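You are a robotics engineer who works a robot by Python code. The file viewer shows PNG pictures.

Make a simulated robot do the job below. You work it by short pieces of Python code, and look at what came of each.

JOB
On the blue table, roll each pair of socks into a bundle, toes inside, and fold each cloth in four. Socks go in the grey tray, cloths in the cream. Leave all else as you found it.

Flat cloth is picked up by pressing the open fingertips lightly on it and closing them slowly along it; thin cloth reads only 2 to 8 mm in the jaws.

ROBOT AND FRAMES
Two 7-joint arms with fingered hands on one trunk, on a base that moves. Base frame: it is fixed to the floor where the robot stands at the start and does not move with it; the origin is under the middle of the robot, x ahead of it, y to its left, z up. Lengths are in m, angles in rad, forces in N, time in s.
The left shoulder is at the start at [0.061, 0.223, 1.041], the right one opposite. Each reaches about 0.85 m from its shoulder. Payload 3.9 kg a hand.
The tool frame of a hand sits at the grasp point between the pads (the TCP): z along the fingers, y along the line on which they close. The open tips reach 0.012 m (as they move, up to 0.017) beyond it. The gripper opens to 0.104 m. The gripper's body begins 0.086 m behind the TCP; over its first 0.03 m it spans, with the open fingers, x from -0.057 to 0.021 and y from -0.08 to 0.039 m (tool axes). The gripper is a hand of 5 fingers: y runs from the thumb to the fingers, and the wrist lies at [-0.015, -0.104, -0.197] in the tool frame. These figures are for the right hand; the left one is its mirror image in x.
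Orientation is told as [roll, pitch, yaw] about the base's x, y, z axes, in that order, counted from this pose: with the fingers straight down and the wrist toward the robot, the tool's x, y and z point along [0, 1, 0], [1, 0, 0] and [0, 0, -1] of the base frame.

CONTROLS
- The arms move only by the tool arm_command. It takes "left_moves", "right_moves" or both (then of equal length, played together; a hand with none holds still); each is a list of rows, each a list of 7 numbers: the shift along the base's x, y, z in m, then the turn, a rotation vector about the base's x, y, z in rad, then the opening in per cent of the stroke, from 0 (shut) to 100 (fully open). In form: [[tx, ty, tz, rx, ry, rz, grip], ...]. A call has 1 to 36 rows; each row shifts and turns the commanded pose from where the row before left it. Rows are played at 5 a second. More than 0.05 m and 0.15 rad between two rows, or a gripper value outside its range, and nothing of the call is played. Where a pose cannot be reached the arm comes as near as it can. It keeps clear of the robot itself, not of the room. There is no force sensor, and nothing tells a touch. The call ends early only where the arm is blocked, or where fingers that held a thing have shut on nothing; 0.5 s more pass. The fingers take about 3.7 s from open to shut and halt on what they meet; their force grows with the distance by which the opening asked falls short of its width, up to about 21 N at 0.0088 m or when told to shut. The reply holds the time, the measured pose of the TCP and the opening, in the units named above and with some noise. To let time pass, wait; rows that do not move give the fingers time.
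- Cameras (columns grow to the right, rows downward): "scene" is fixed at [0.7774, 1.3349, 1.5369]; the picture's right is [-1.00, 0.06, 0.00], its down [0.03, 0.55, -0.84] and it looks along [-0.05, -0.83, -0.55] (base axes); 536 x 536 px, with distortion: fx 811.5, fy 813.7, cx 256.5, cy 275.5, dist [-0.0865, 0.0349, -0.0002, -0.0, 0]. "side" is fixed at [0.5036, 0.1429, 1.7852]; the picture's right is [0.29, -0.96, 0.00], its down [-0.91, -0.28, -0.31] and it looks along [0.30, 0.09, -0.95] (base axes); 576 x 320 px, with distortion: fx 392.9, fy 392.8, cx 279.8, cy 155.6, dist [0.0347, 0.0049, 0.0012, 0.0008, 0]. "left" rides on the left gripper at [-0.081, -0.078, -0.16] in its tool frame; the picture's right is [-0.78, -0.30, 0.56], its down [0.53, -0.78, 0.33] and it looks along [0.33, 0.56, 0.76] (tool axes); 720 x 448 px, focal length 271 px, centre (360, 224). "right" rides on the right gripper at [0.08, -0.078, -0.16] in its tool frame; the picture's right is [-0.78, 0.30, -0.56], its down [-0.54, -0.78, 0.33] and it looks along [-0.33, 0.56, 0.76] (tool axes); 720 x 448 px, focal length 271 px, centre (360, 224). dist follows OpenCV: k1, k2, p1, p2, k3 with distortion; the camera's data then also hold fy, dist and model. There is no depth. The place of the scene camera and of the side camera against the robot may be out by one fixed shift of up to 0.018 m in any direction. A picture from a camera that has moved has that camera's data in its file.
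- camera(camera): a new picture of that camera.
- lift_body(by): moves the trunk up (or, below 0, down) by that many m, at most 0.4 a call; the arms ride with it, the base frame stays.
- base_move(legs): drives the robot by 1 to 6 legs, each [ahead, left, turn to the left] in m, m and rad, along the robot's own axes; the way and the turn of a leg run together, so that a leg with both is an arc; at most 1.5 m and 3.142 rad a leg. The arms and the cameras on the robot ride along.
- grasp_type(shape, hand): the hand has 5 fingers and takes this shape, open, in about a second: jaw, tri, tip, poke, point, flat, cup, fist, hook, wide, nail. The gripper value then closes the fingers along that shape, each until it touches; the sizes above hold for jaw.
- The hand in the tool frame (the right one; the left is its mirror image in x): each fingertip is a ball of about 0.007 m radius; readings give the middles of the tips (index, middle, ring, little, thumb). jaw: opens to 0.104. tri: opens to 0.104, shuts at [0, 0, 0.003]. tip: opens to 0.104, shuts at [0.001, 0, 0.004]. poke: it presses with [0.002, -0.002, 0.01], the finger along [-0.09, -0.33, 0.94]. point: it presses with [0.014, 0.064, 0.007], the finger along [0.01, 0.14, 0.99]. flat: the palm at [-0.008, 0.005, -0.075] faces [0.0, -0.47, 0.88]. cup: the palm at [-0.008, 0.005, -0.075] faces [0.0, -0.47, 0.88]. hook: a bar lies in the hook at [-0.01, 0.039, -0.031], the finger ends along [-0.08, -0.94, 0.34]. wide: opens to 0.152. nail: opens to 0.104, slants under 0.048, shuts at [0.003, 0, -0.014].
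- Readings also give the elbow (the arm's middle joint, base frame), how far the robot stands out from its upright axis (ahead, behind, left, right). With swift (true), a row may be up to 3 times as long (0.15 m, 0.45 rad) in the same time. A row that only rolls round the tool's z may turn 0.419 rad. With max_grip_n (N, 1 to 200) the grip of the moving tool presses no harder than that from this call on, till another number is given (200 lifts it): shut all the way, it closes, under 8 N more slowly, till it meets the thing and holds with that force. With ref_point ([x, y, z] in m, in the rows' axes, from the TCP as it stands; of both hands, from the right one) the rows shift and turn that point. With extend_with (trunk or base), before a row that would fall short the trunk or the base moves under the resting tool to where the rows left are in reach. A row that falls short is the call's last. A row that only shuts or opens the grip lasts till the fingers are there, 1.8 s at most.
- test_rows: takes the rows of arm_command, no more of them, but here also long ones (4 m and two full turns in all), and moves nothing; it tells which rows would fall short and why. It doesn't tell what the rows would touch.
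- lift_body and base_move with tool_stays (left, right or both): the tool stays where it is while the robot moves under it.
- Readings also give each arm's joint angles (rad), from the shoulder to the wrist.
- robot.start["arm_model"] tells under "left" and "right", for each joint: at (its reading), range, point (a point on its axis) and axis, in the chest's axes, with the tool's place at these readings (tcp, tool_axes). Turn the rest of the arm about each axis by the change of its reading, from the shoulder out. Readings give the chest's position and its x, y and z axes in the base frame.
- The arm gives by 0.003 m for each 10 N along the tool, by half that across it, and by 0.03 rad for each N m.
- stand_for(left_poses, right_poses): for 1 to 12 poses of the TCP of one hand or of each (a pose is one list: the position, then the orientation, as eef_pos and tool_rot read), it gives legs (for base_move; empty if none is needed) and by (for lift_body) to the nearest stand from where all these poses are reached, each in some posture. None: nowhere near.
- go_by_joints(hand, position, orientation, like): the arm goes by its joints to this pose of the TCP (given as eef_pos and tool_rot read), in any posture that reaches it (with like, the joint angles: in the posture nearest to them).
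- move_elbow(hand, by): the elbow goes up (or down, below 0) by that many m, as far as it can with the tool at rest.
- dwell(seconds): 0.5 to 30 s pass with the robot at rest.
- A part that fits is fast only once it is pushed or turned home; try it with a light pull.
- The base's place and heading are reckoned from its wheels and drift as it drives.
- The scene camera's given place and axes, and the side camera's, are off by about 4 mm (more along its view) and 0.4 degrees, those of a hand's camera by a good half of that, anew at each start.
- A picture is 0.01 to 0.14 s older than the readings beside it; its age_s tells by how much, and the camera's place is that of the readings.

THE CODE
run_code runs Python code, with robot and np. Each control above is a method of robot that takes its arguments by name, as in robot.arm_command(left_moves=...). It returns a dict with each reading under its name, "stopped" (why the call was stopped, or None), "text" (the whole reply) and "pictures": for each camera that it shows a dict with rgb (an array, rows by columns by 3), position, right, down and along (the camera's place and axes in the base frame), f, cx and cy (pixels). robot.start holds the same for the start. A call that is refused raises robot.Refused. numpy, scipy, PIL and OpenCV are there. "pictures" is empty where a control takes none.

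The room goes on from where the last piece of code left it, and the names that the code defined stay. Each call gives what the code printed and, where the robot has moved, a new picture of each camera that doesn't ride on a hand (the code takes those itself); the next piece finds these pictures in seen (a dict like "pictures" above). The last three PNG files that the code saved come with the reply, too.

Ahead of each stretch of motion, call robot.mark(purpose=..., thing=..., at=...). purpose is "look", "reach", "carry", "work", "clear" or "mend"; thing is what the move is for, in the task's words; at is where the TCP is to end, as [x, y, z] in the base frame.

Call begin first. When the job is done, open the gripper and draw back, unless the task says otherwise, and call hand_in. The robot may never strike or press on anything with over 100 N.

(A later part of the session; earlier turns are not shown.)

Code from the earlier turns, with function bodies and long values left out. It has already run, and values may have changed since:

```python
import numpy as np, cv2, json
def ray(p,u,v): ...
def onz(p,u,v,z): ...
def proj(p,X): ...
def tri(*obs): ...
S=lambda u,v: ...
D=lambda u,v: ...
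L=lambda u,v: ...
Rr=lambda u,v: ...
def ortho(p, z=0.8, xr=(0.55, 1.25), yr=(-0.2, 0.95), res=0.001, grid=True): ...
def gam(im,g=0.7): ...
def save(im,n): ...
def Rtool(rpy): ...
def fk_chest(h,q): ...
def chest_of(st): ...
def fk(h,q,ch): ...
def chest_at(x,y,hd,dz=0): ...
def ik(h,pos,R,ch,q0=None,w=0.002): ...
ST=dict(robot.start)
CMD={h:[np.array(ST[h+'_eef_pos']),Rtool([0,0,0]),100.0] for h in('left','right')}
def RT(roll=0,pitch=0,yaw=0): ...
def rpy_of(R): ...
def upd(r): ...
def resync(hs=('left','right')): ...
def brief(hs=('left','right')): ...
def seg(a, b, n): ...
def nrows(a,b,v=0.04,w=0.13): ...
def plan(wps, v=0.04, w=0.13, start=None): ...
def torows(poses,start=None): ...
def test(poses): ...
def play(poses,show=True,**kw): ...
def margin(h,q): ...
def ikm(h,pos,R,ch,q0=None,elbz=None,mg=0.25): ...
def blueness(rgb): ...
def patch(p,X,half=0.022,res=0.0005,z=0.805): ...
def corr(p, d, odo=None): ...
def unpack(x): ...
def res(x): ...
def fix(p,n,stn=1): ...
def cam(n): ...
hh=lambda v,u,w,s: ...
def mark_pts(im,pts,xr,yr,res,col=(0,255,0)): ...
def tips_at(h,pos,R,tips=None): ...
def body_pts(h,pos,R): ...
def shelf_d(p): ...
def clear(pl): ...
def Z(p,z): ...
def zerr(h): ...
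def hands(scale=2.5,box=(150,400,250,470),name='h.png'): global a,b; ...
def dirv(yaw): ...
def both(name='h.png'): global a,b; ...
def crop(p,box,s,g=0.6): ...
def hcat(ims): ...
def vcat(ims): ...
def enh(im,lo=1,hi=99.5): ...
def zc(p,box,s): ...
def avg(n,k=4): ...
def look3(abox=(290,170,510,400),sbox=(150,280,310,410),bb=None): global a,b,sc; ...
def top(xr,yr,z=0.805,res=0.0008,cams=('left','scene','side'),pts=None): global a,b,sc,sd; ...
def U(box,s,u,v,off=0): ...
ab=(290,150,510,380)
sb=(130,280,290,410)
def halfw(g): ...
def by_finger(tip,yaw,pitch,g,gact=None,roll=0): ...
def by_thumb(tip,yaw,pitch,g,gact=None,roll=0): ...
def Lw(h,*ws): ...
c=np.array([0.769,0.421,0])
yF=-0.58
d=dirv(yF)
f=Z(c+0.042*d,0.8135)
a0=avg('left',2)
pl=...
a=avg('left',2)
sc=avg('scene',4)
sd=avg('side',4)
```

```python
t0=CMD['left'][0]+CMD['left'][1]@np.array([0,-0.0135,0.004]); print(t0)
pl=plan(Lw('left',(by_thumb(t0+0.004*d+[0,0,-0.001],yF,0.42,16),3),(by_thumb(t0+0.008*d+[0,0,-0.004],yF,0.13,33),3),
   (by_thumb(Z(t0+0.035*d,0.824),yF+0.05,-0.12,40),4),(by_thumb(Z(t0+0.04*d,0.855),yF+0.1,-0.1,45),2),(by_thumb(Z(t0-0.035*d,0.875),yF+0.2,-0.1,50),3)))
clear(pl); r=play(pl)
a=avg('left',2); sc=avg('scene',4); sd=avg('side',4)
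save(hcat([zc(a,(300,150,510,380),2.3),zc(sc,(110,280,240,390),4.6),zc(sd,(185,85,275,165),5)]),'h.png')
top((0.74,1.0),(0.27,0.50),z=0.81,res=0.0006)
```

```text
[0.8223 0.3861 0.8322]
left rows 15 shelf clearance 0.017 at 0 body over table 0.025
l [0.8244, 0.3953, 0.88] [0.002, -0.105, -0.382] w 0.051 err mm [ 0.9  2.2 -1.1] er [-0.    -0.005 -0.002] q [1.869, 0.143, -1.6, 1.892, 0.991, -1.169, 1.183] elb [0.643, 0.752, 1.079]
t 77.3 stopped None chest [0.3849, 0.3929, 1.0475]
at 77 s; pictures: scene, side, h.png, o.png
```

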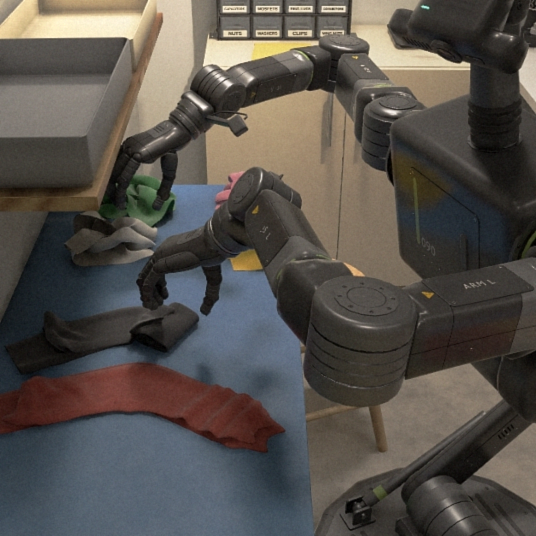

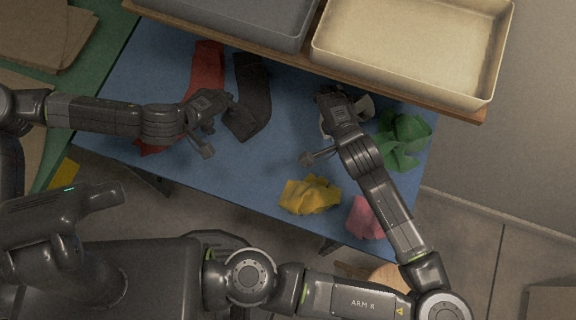

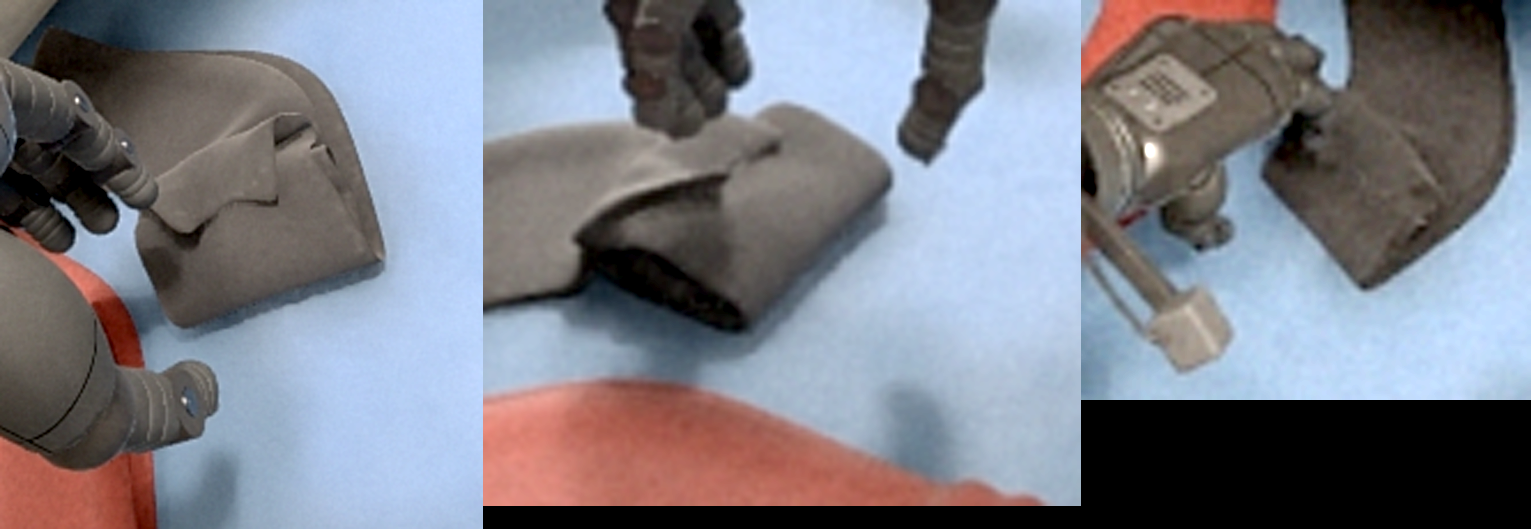

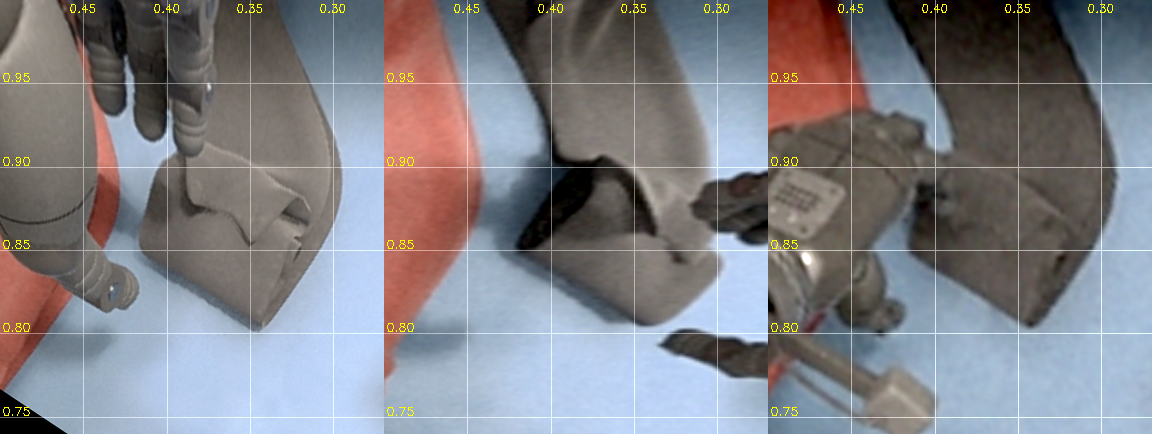

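```python
ch=chest_of(ST)
for h in('left','right'):
    q=None
    for pp,pitch,yw in[([0.835,0.372,0.815],-0.08,-0.58),([0.855,0.36,0.82],0.3,-0.5),([0.78,0.36,0.86],0.4,-0.1),([0.80,0.36,0.83],0.7,0.25),([0.78,0.35,0.815],-0.2,0.25),([0.82,0.36,0.83],0.7,0.25)]:
        q,e,pts=ikm(h,np.array(pp),RT(0,pitch,yw),ch,q0=q); print(h,pp,pitch,yw,e.round(4),q.round(2),'mg',margin(h,q).min().round(2),pts[3].round(2))
ab=(300,150,510,380); sb=(110,280,240,390)
print(tri((a,*U(ab,2.3,384,260)),(sc,*U(sb,4.6,890,180,483))),tri((a,*U(ab,2.3,182,326)),(sc,*U(sb,4.6,748,318,483))),tri((a,*U(ab,2.3,277,203)),(sc,*U(sb,4.6,778,140,483))))
```

```text
left [0.835, 0.372, 0.815] -0.08 -0.58 0.0 [ 1.75  0.1  -1.69  1.77  0.97 -0.96  0.97] mg 0.5 [0.65 0.74 1.04]
left [0.855, 0.36, 0.82] 0.3 -0.5 0.0 [ 1.76 -0.16 -1.58  1.29  1.38 -1.28  0.63] mg 0.24 [0.67 0.65 1.04]
left [0.78, 0.36, 0.86] 0.4 -0.1 0.0 [ 1.86 -0.12 -1.55  1.54  1.45 -1.49  1.23] mg 0.28 [0.67 0.66 1.08]
left [0.8, 0.36, 0.83] 0.7 0.25 0.0 [ 1.76 -0.21 -1.56  1.18  1.63 -1.59  1.3 ] mg 0.19 [0.67 0.64 1.05]
left [0.78, 0.35, 0.815] -0.2 0.25 0.0 [ 1.75 -0.24 -1.74  1.85  0.75 -1.78  1.99] mg 0.16 [0.67 0.63 1.04]
left [0.82, 0.36, 0.83] 0.7 0.25 0.0001 [ 1.73 -0.25 -1.51  1.06  1.57 -1.63  1.22] mg 0.15 [0.67 0.62 1.04]
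right [0.835, 0.372, 0.815] -0.08 -0.58 0.0 [ 2.07  0.48 -2.05  2.17 -1.91  1.76 -0.56] mg 0.24 [0.81 0.16 1.13]
right [0.855, 0.36, 0.82] 0.3 -0.5 0.0 [ 2.06  0.77 -1.95  2.05 -1.75  1.51 -1.02] mg 0.46 [0.79 0.07 1.11]
right [0.78, 0.36, 0.86] 0.4 -0.1 0.0 [ 2.14  0.85 -1.85  2.25 -1.61  1.48 -1.32] mg 0.26 [0.78 0.05 1.12]
right [0.8, 0.36, 0.83] 0.7 0.25 0.0 [ 1.97  0.81 -1.82  1.94 -1.41  1.45 -1.95] mg 0.55 [0.79 0.06 1.09]
right [0.78, 0.35, 0.815] -0.2 0.25 0.0372 [ 2.01  0.79 -2.1   2.51 -2.51  1.51 -1.18] mg 0.0 [0.79 0.07 1.09]
right [0.82, 0.36, 0.83] 0.7 0.25 0.0 [ 1.94  0.8  -1.79  1.86 -1.42  1.48 -2.01] mg 0.53 [0.79 0.07 1.08]
(array([0.8046, 0.3424, 0.809 ]), [0.0007, 0.0007]) (array([0.8491, 0.4143, 0.8108]), [0.0, 0.0]) (array([0.8396, 0.3503, 0.8319]), [0.0011, 0.0011])
at 77 s; pictures: none, as the robot has not moved
```

```python
c=np.array([0.827,0.378,0]); yF=-0.55; d=dirv(yF)
f=Z(c+0.043*d+0.003*dirv(yF-np.pi/2),0.8175)
robot.mark(purpose='work',thing='black socks',at=f.tolist())
pl=plan(Lw('left',(by_finger(f+[0,0,0.028],yF,-0.15,48),2),(by_finger(f,yF,-0.14,48),3),
   (by_finger(f,yF,-0.16,32),3),(by_finger(f,yF,0.03,21),3),(by_finger(f,yF,0.25,0,12),4),(by_finger(f,yF,0.25,0,12),1)))
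r=play(pl); print(ST['left_fingertips'])
a=avg('left',2); sc=avg('scene',4); sd=avg('side',4)
save(hcat([zc(a,(300,170,510,400),2.3),zc(sc,(110,280,240,390),4.6),zc(sd,(195,85,285,165),5)]),'h.png')
```

```text
l [0.8535, 0.3607, 0.8252] [0.0, 0.241, -0.548] w 0.0 err mm [1.9 1.3 0.6] er [-0.005 -0.008  0.002] q [1.794, -0.117, -1.609, 1.37, 1.379, -1.203, 0.646] elb [0.67, 0.671, 1.052]
t 80.9 stopped None chest [0.3856, 0.3925, 1.0464]
[[-0.0066, 0.0048, 0.005], [0.0111, 0.0047, 0.0041], [0.028, 0.0017, 0.0016], [0.0426, 0.002, -0.0121], [-0.0002, -0.0167, 0.0045]]
at 82 s; pictures: scene, side, h.png
```

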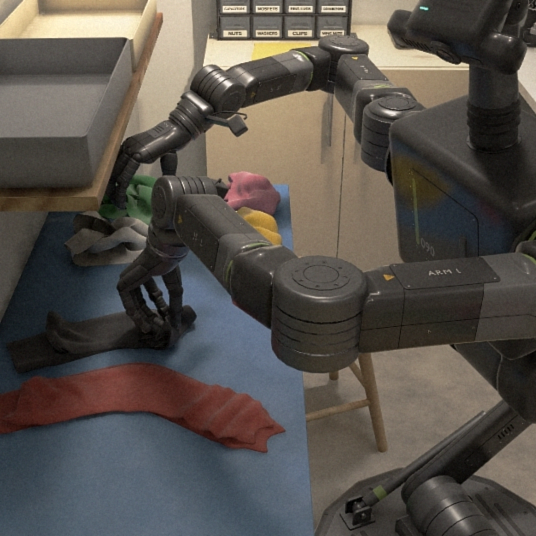

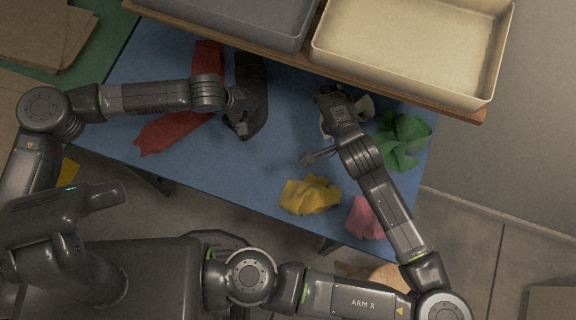

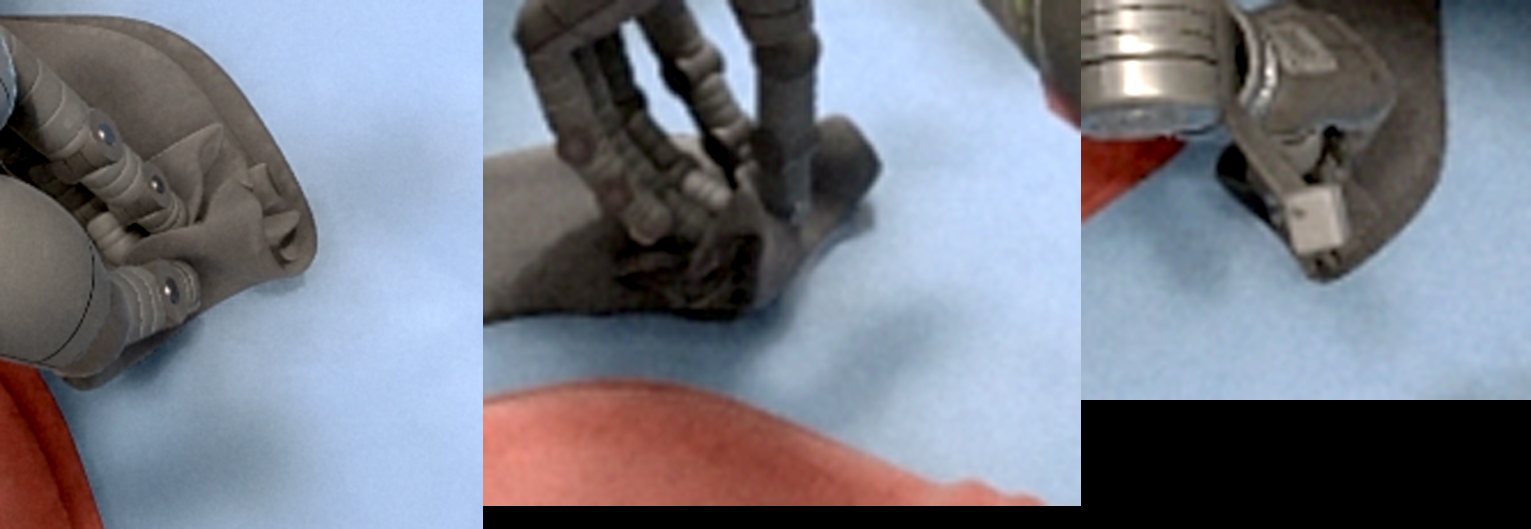

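```python
pl=plan(Lw('left',(by_finger([0.85,0.357,0.845],-0.45,0.33,0,8),2),(by_finger([0.765,0.362,0.85],0.0,0.42,0,8),5)))
clear(pl); r=play(pl); print(ST['left_fingertips'])
a=avg('left',2); sc=avg('scene',4); sd=avg('side',4)
save(hcat([zc(a,(290,150,520,400),2.1),zc(sc,(130,270,290,390),4.2),zc(sd,(185,95,275,185),5)]),'h.png')
top((0.70,1.06),(0.25,0.50),z=0.805,res=0.0008)
```

```text
left rows 7 shelf clearance 0.023 at 1 body over table 0.052
l [0.7569, 0.3642, 0.8577] [-0.002, 0.421, -0.002] w 0.0 err mm [ 1.   2.2 -0.5] er [-0.002  0.001 -0.001] q [1.897, -0.099, -1.578, 1.632, 1.492, -1.497, 1.398] elb [0.666, 0.676, 1.088]
t 83.5 stopped None chest [0.3852, 0.3924, 1.0472]
[[-0.0063, 0.0035, 0.0043], [0.0107, 0.0046, 0.0045], [0.0283, -0.0002, 0.0008], [0.0426, 0.002, -0.0121], [0.0012, -0.0145, 0.0046]]
at 86 s; pictures: scene, side, h.png, o.png
```

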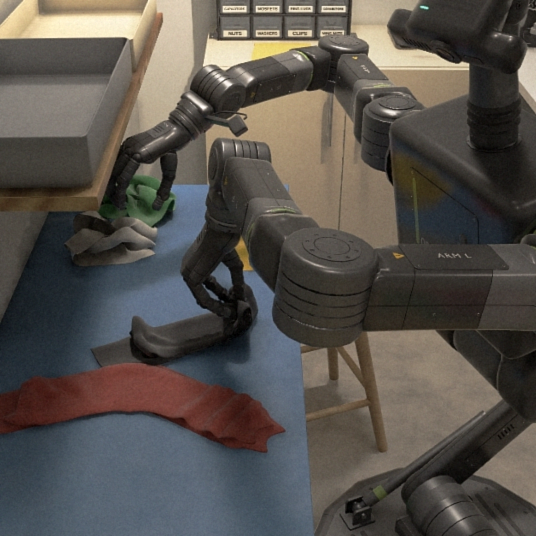

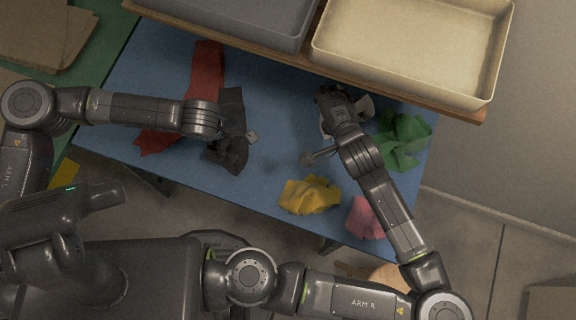

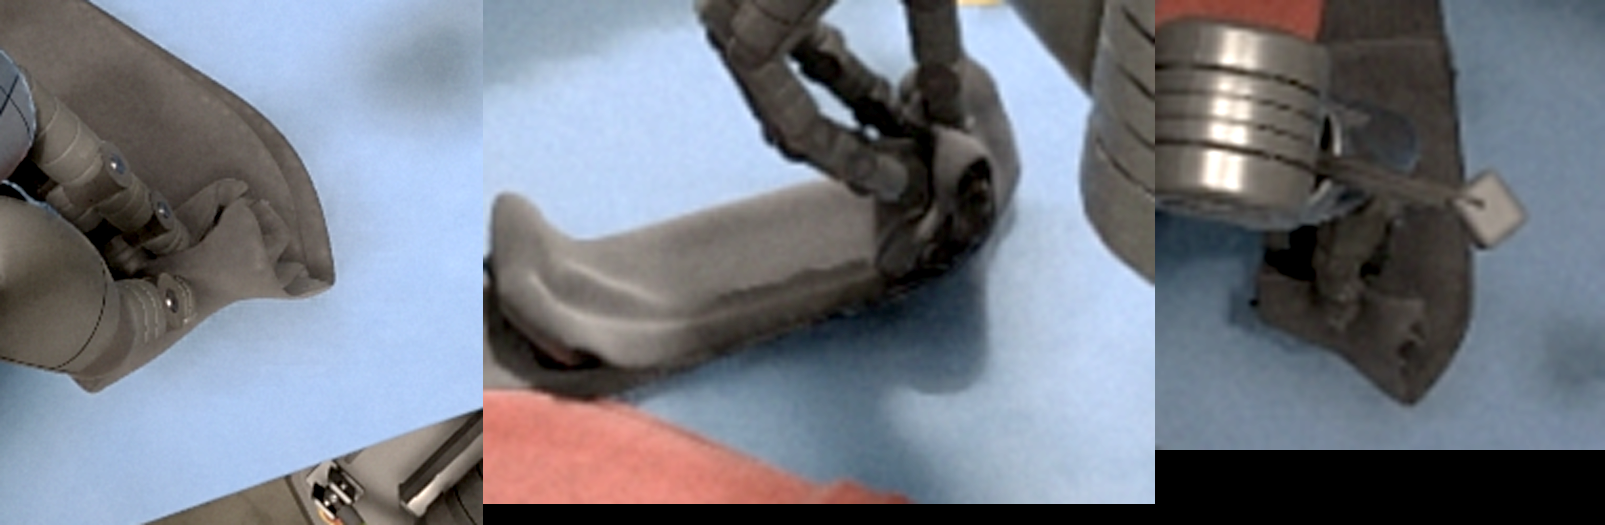

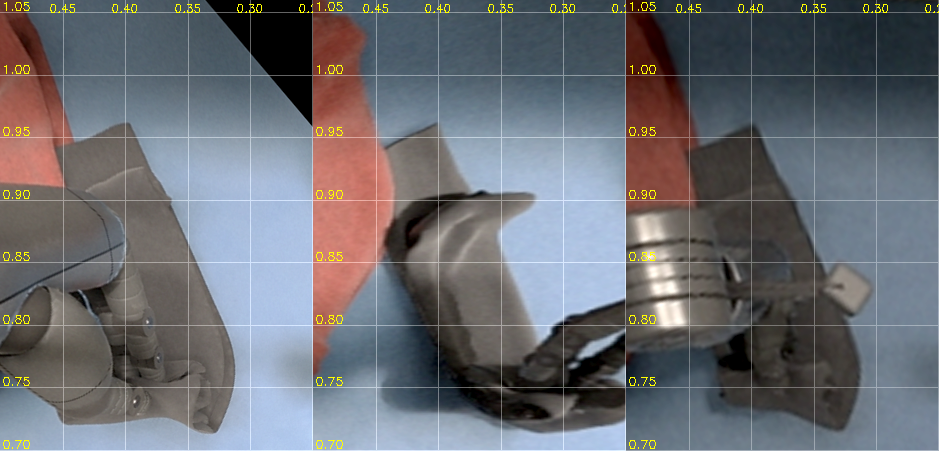

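```python
pl=plan(Lw('left',(by_finger([0.768,0.357,0.841],0.15,0.52,0,8),2),(by_finger([0.79,0.364,0.835],0.28,0.68,0,8),2),(by_finger([0.806,0.371,0.821],0.33,0.76,0,8),2)))
clear(pl); r=play(pl); print(ST['left_fingertips'])
a=avg('left',2); sc=avg('scene',3); sd=avg('side',3)
save(hcat([zc(a,(290,150,520,400),2.1),zc(sc,(120,270,280,390),4.2),zc(sd,(185,95,275,185),5)]),'h.png')
```

```text
left rows 6 shelf clearance 0.022 at 4 body over table 0.023
l [0.8017, 0.3712, 0.8312] [0.007, 0.763, 0.332] w 0.0 err mm [ 1.2  2.1 -0.6] er [ 0.004  0.004 -0.003] q [1.773, -0.182, -1.574, 1.162, 1.703, -1.602, 1.332] elb [0.673, 0.65, 1.047]
t 87.6 stopped None chest [0.3857, 0.3923, 1.047]
[[-0.0063, 0.0035, 0.0043], [0.0107, 0.0046, 0.0045], [0.0283, -0.0002, 0.0008], [0.0426, 0.002, -0.0121], [0.002, -0.0142, 0.004]]
at 89 s; pictures: scene, side, h.png
```

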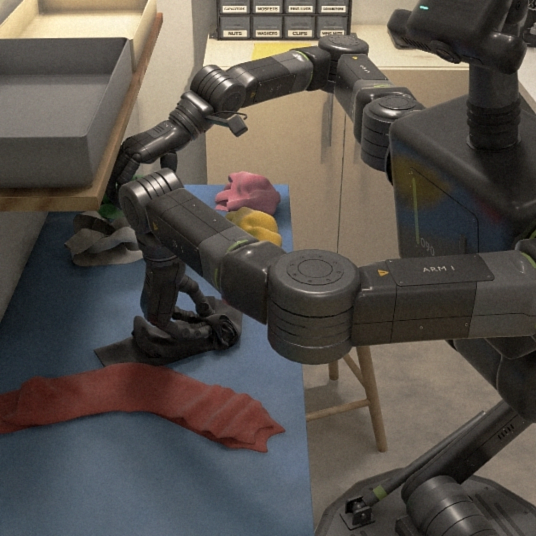

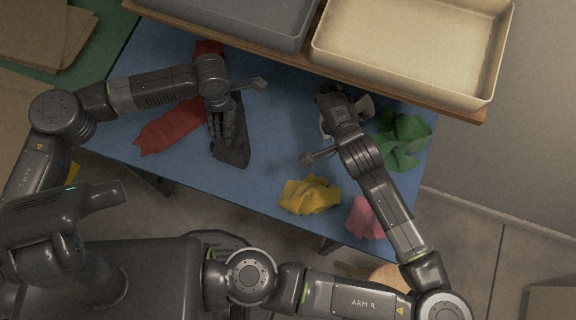

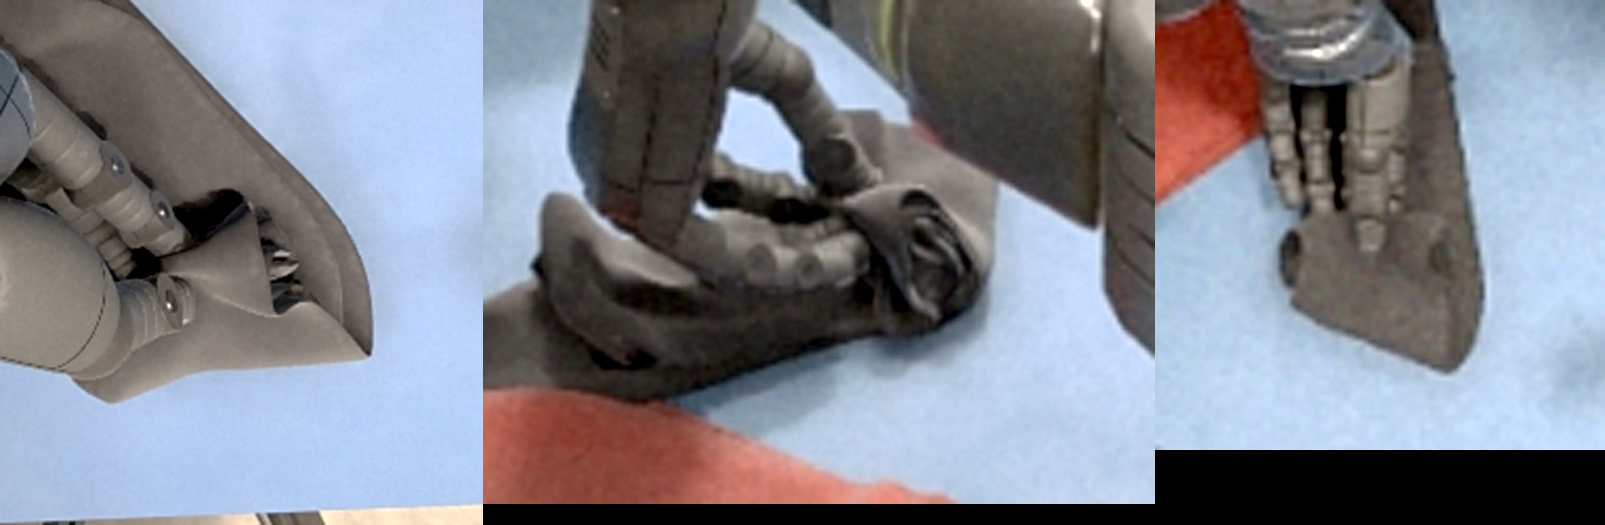

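```python
yF=0.33; d=dirv(yF)
t0=CMD['left'][0]+CMD['left'][1]@np.array([0,-0.013,0.004]); print(t0)
pl=plan(Lw('left',(by_thumb(t0+0.004*d+[0,0,-0.001],yF,0.42,15),3),(by_thumb(t0+0.009*d+[0,0,-0.005],yF,0.08,30),3),
   (by_thumb(Z(t0+0.026*d,0.827),yF,-0.12,35),3),(by_thumb(Z(t0+0.026*d,0.855),yF-0.1,-0.08,45),2),(by_thumb(Z(t0-0.035*d,0.875),yF-0.25,-0.05,50),3)))
clear(pl); r=play(pl)
a=avg('left',2); sc=avg('scene',3); sd=avg('side',3)
save(hcat([zc(a,(290,150,520,400),2.1),zc(sc,(120,270,280,390),4.2),zc(sd,(185,95,275,185),5)]),'h.png')
def top2(xr,yr,z=0.805,res=0.0008,ps=None,pts=None):
    ims=[enh(ortho(p_,z,xr,yr,res)) for p_ in (ps or (a,sc,sd))]
    if pts is not None: ims=[mark_pts(i,pts,xr,yr,res) for i in ims]
    save(hcat(ims),'o.png')
top2((0.70,1.0),(0.27,0.52),0.81,0.0006)
```

```text
[0.789  0.3652 0.8378]
left rows 14 shelf clearance 0.028 at 0 body over table 0.030
l [0.7892, 0.3582, 0.8793] [-0.002, -0.054, 0.077] w 0.0508 err mm [ 0.4  1.7 -0.2] er [-0.002 -0.004 -0.003] q [1.854, -0.119, -1.543, 1.847, 0.976, -1.642, 1.682] elb [0.669, 0.67, 1.074]
t 95.8 stopped None chest [0.3851, 0.3923, 1.0469]
at 96 s; pictures: scene, side, h.png, o.png
```

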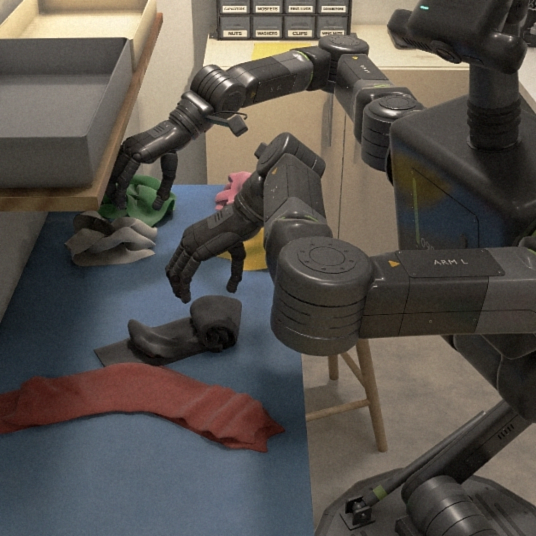

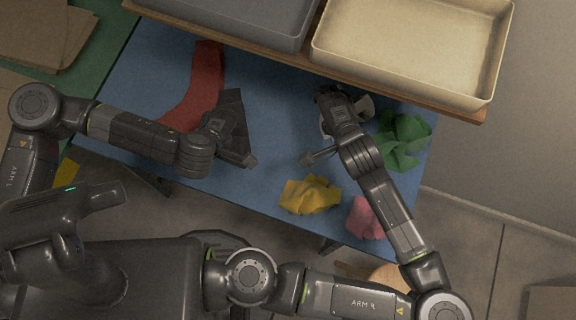

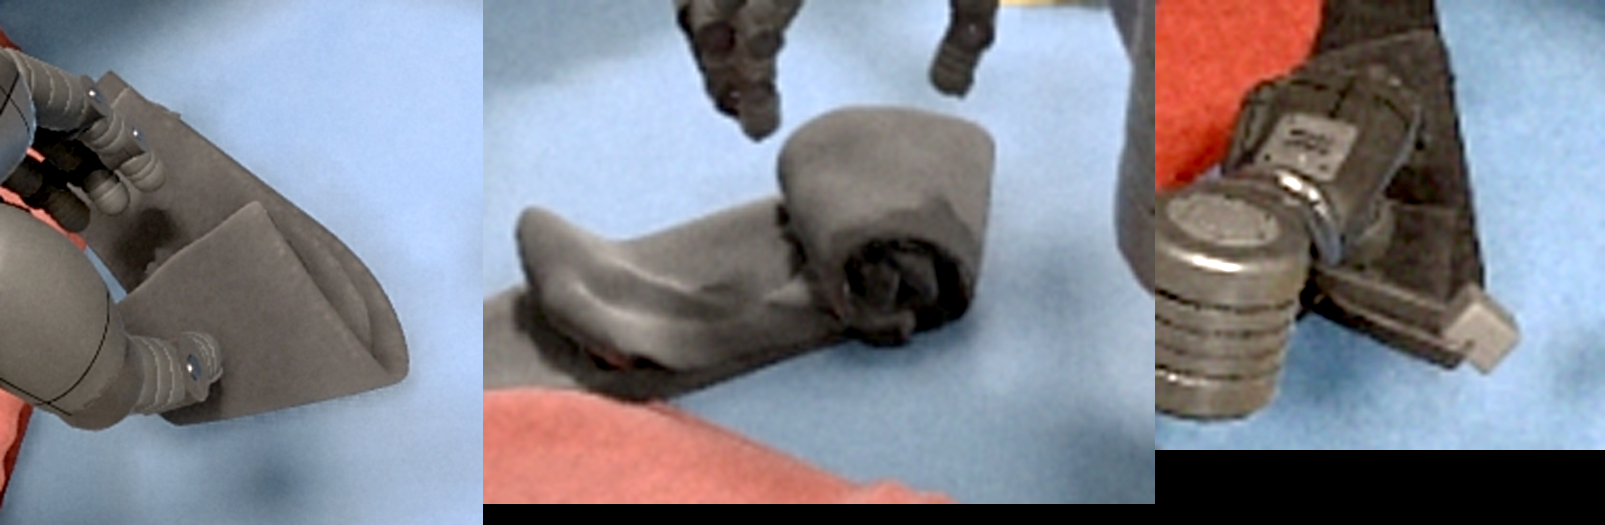

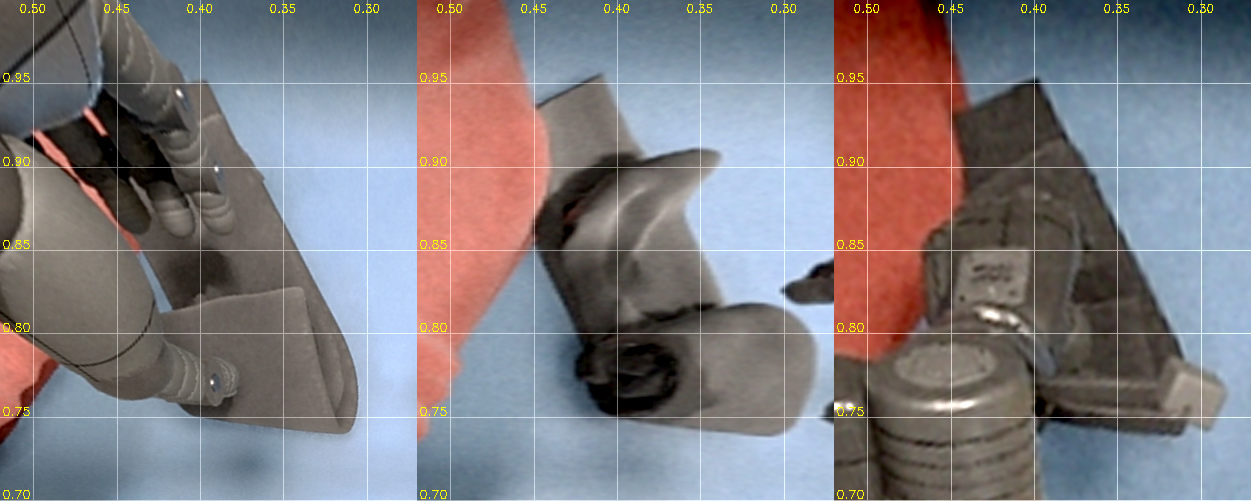

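```python
def flip(h,c,yaw,fd,fz,g0,adv,yaw2,pull=np.zeros(3),lift=0.022,endz=0.822,p0=-0.2,gact=12,pend=0.76):
    d=dirv(yaw); d2=dirv(yaw2); f=Z(np.array(c)+fd*d,fz)
    ws=[(by_finger(f+[0,0,0.03],yaw,p0,g0),2),(by_finger(f,yaw,p0,g0),3),
        (by_finger(f,yaw,p0-0.03,g0*0.68),3),(by_finger(f,yaw,p0+0.2,g0*0.45),3),(by_finger(f,yaw,0.25,0,gact),4),(by_finger(f,yaw,0.25,0,gact),1)]
    f2=f+pull
    ws+=[(by_finger(f2+[0,0,lift],yaw+(yaw2-yaw)*0.4,0.45,0,gact-3),2),(by_finger(f2+0.55*adv*d2+[0,0,lift*0.85],yaw+(yaw2-yaw)*0.8,0.66,0,gact-3),2),(by_finger(Z(f2+adv*d2,endz),yaw2,pend,0,gact-3),2)]
    return plan(Lw(h,*ws))
def unhand(h,yaw,stroke=0.026,zs=0.829,back=-0.035,yawend=None,g=50):
    d=dirv(yaw); ye=yaw if yawend is None else yawend
    t0=CMD[h][0]+CMD[h][1]@np.array([0,-0.014,0.004])
    return plan(Lw(h,(by_thumb(t0+0.004*d+[0,0,-0.001],yaw,0.42,15),3),(by_thumb(t0+0.009*d+[0,0,-0.004],yaw,0.08,30),3),
      (by_thumb(Z(t0+stroke*d,zs),yaw,-0.12,35),3),(by_thumb(Z(t0+stroke*d,zs+0.03),yaw+0.4*(ye-yaw),-0.08,45),2),(by_thumb(Z(t0+back*d,0.88),ye,-0.05,g),3)))
def look(sbox=(120,270,280,390),dbox=(185,95,275,185),abox=(290,150,520,400),h='left'):
    global a,sc,sd
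    a=avg(h,2); sc=avg('scene',3); sd=avg('side',3)
    save(hcat([zc(a,abox,2.1),zc(sc,sbox,4.2),zc(sd,dbox,5)]),'h.png')
robot.mark(purpose='work',thing='black socks',at=[0.82,0.38,0.83])
pl=flip('left',[0.745,0.359,0],0.12,0.05,0.821,54,0.045,0.40,pull=np.array([-0.018,-0.008,0]),endz=0.823)
clear(pl); r=play(pl); print(ST['left_fingertips'])
look()
```

```text
left rows 22 shelf clearance 0.015 at 20 body over table 0.025
l [0.8128, 0.3739, 0.8326] [0.004, 0.757, 0.4] w 0.014 err mm [ 0.4  1.8 -1.5] er [ 0.004 -0.002 -0.003] q [1.737, -0.18, -1.518, 1.131, 1.642, -1.637, 1.372] elb [0.673, 0.65, 1.037]
t 100.8 stopped None chest [0.3857, 0.3923, 1.0472]
[[-0.0069, 0.0123, 0.0037], [0.0111, 0.0123, 0.0034], [0.0274, 0.0099, 0.0013], [0.0429, 0.0111, -0.0126], [-0.0008, -0.011, 0.0019]]
at 101 s; pictures: scene, side, h.png
```

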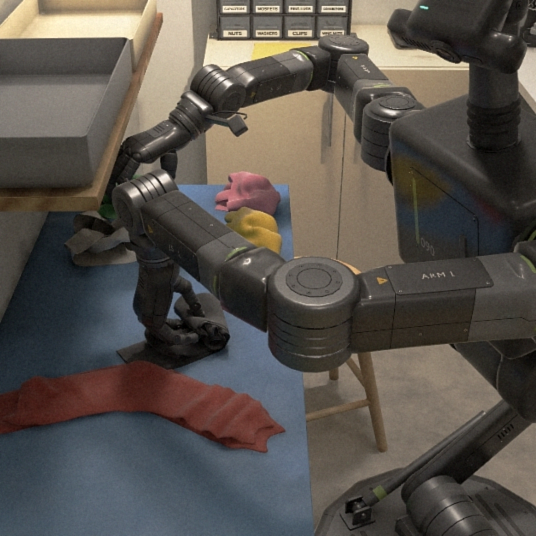

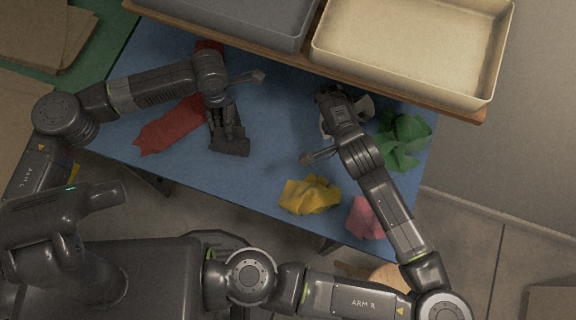

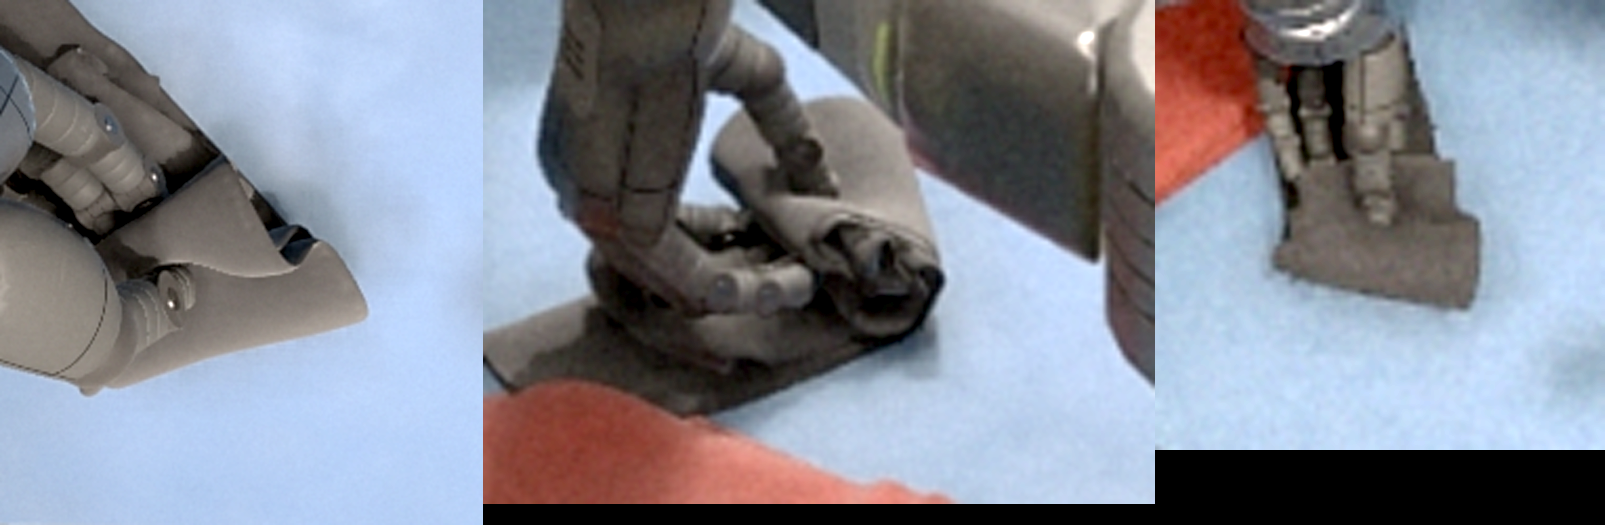

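```python
pl=unhand('left',0.40,stroke=0.026,zs=0.831,back=-0.03,yawend=0.25)
clear(pl); r=play(pl); look(); top2((0.72,1.0),(0.27,0.52),0.81,0.0006)
```

```text
left rows 14 shelf clearance 0.020 at 0 body over table 0.032
l [0.8056, 0.3657, 0.8839] [0.0, -0.054, 0.251] w 0.0505 err mm [ 0.7  2.1 -0.6] er [ 0.001 -0.004  0.001] q [1.852, -0.159, -1.538, 1.754, 0.988, -1.731, 1.772] elb [0.67, 0.657, 1.075]
t 104.7 stopped None chest [0.3848, 0.392, 1.0482]
at 105 s; pictures: scene, side, h.png, o.png
```

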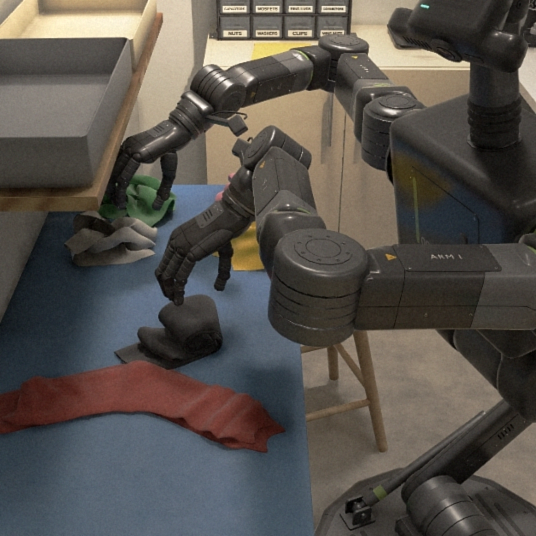

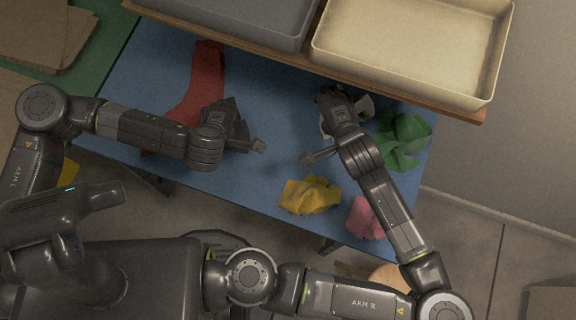

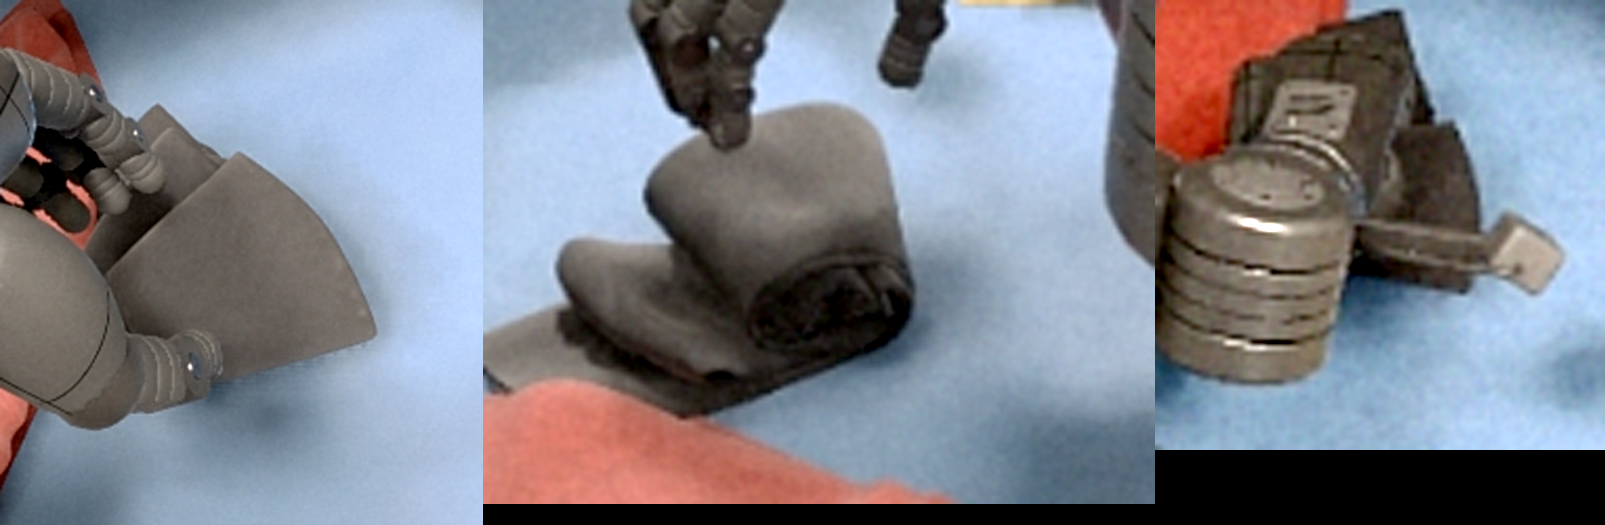

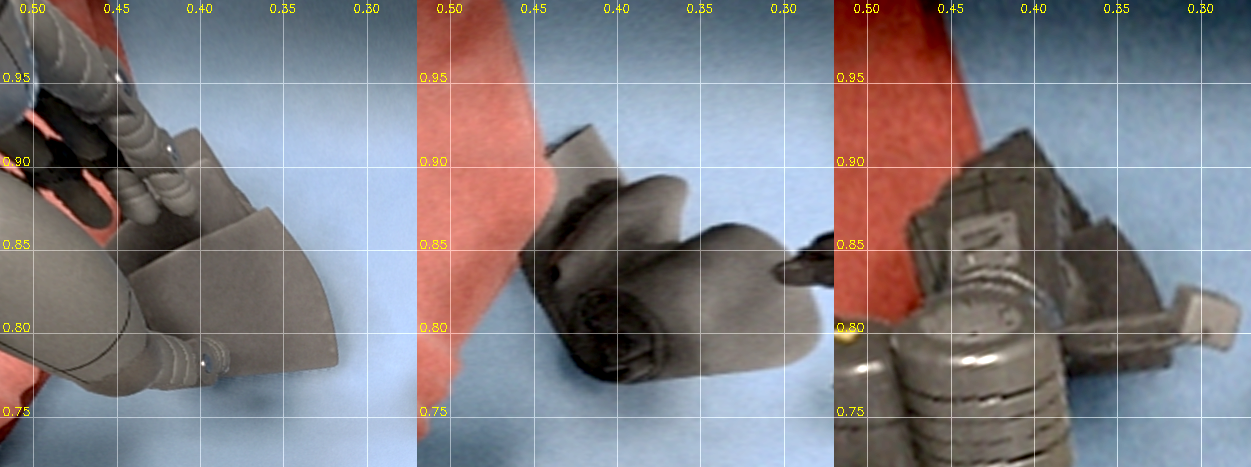

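```python
robot.mark(purpose='work',thing='black socks',at=[0.83,0.39,0.83])
pl=flip('left',[0.776,0.372,0],0.25,0.05,0.822,54,0.052,0.48,pull=np.array([-0.04,-0.018,0]),endz=0.824,lift=0.024,gact=15)
clear(pl); r=play(pl); print(ST['left_fingertips'])
look()
```

```text
left rows 22 shelf clearance 0.009 at 20 body over table 0.027
l [0.8242, 0.3885, 0.8351] [0.0, 0.763, 0.48] w 0.0181 err mm [ 0.1  1.5 -1.1] er [-0.001  0.003  0.   ] q [1.733, -0.147, -1.503, 1.121, 1.639, -1.642, 1.414] elb [0.672, 0.661, 1.036]
t 109.8 stopped None chest [0.3858, 0.3925, 1.0471]
[[-0.0057, 0.0155, 0.0029], [0.0112, 0.0151, 0.0017], [0.0277, 0.0119, 0.001], [0.0417, 0.0127, -0.0119], [-0.001, -0.0113, 0.0021]]
at 110 s; pictures: scene, side, h.png
```

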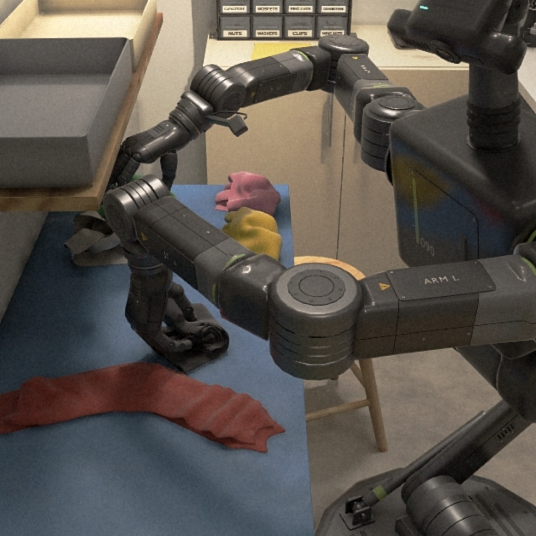

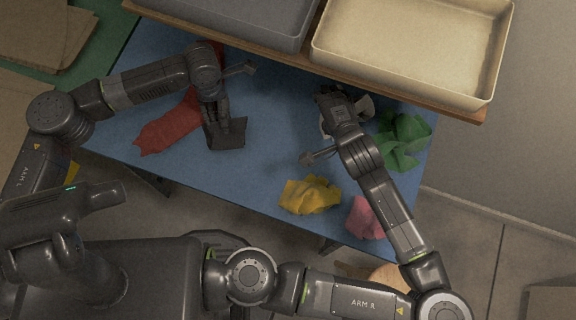

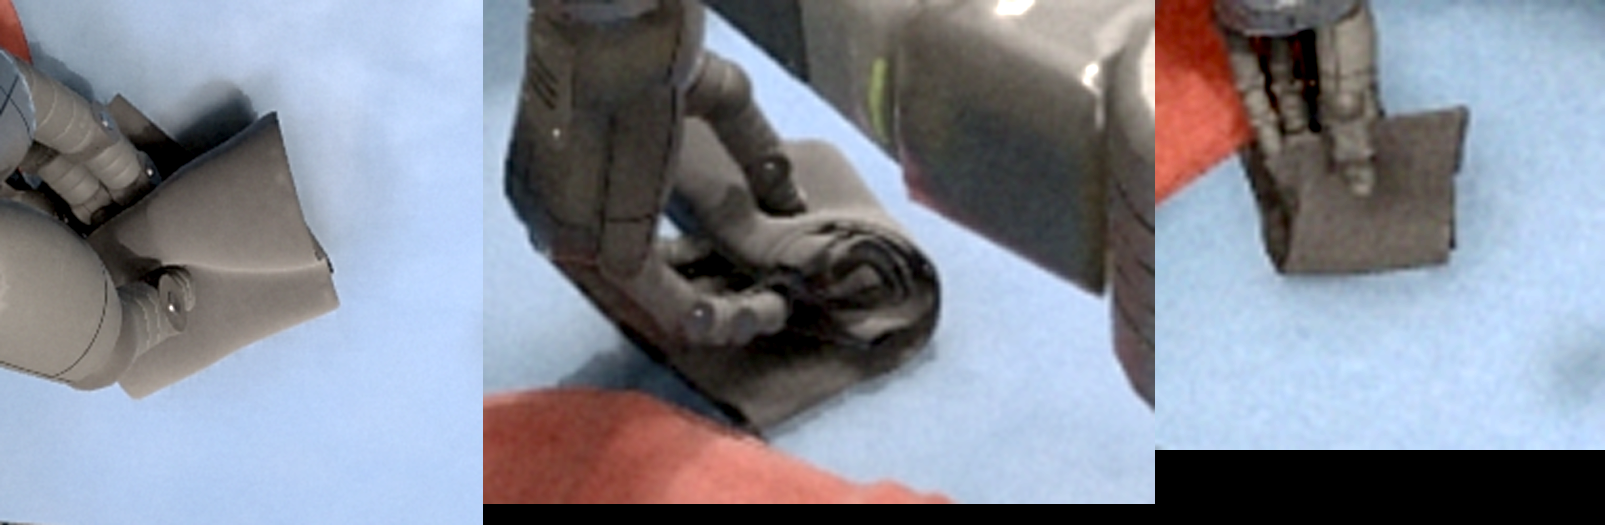

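```python
p=CMD['left']
pl=plan(Lw('left',((p[0]+[0.004,0.016,-0.001],RT(0,0.74,0.52),0),2)))
st_={'left':pl['left'][-1],'right':CMD['right']}
sv=CMD['left']; CMD['left']=pl['left'][-1]
pl2=unhand('left',0.52,stroke=0.028,zs=0.832,back=-0.02,yawend=0.3); CMD['left']=sv
pl={'left':pl['left']+pl2['left']}
clear(pl); r=play(pl); look(); top2((0.72,1.0),(0.27,0.52),0.81,0.0006)
```

```text
left rows 16 shelf clearance 0.014 at 0 body over table 0.027
l [0.8313, 0.398, 0.883] [0.007, -0.049, 0.304] w 0.0513 err mm [ 0.3  1.6 -1.5] er [0.006 0.003 0.004] q [1.852, -0.093, -1.546, 1.719, 0.988, -1.705, 1.728] elb [0.667, 0.678, 1.074]
t 113.5 stopped None chest [0.3851, 0.3922, 1.0476]
at 114 s; pictures: scene, side, h.png, o.png
```

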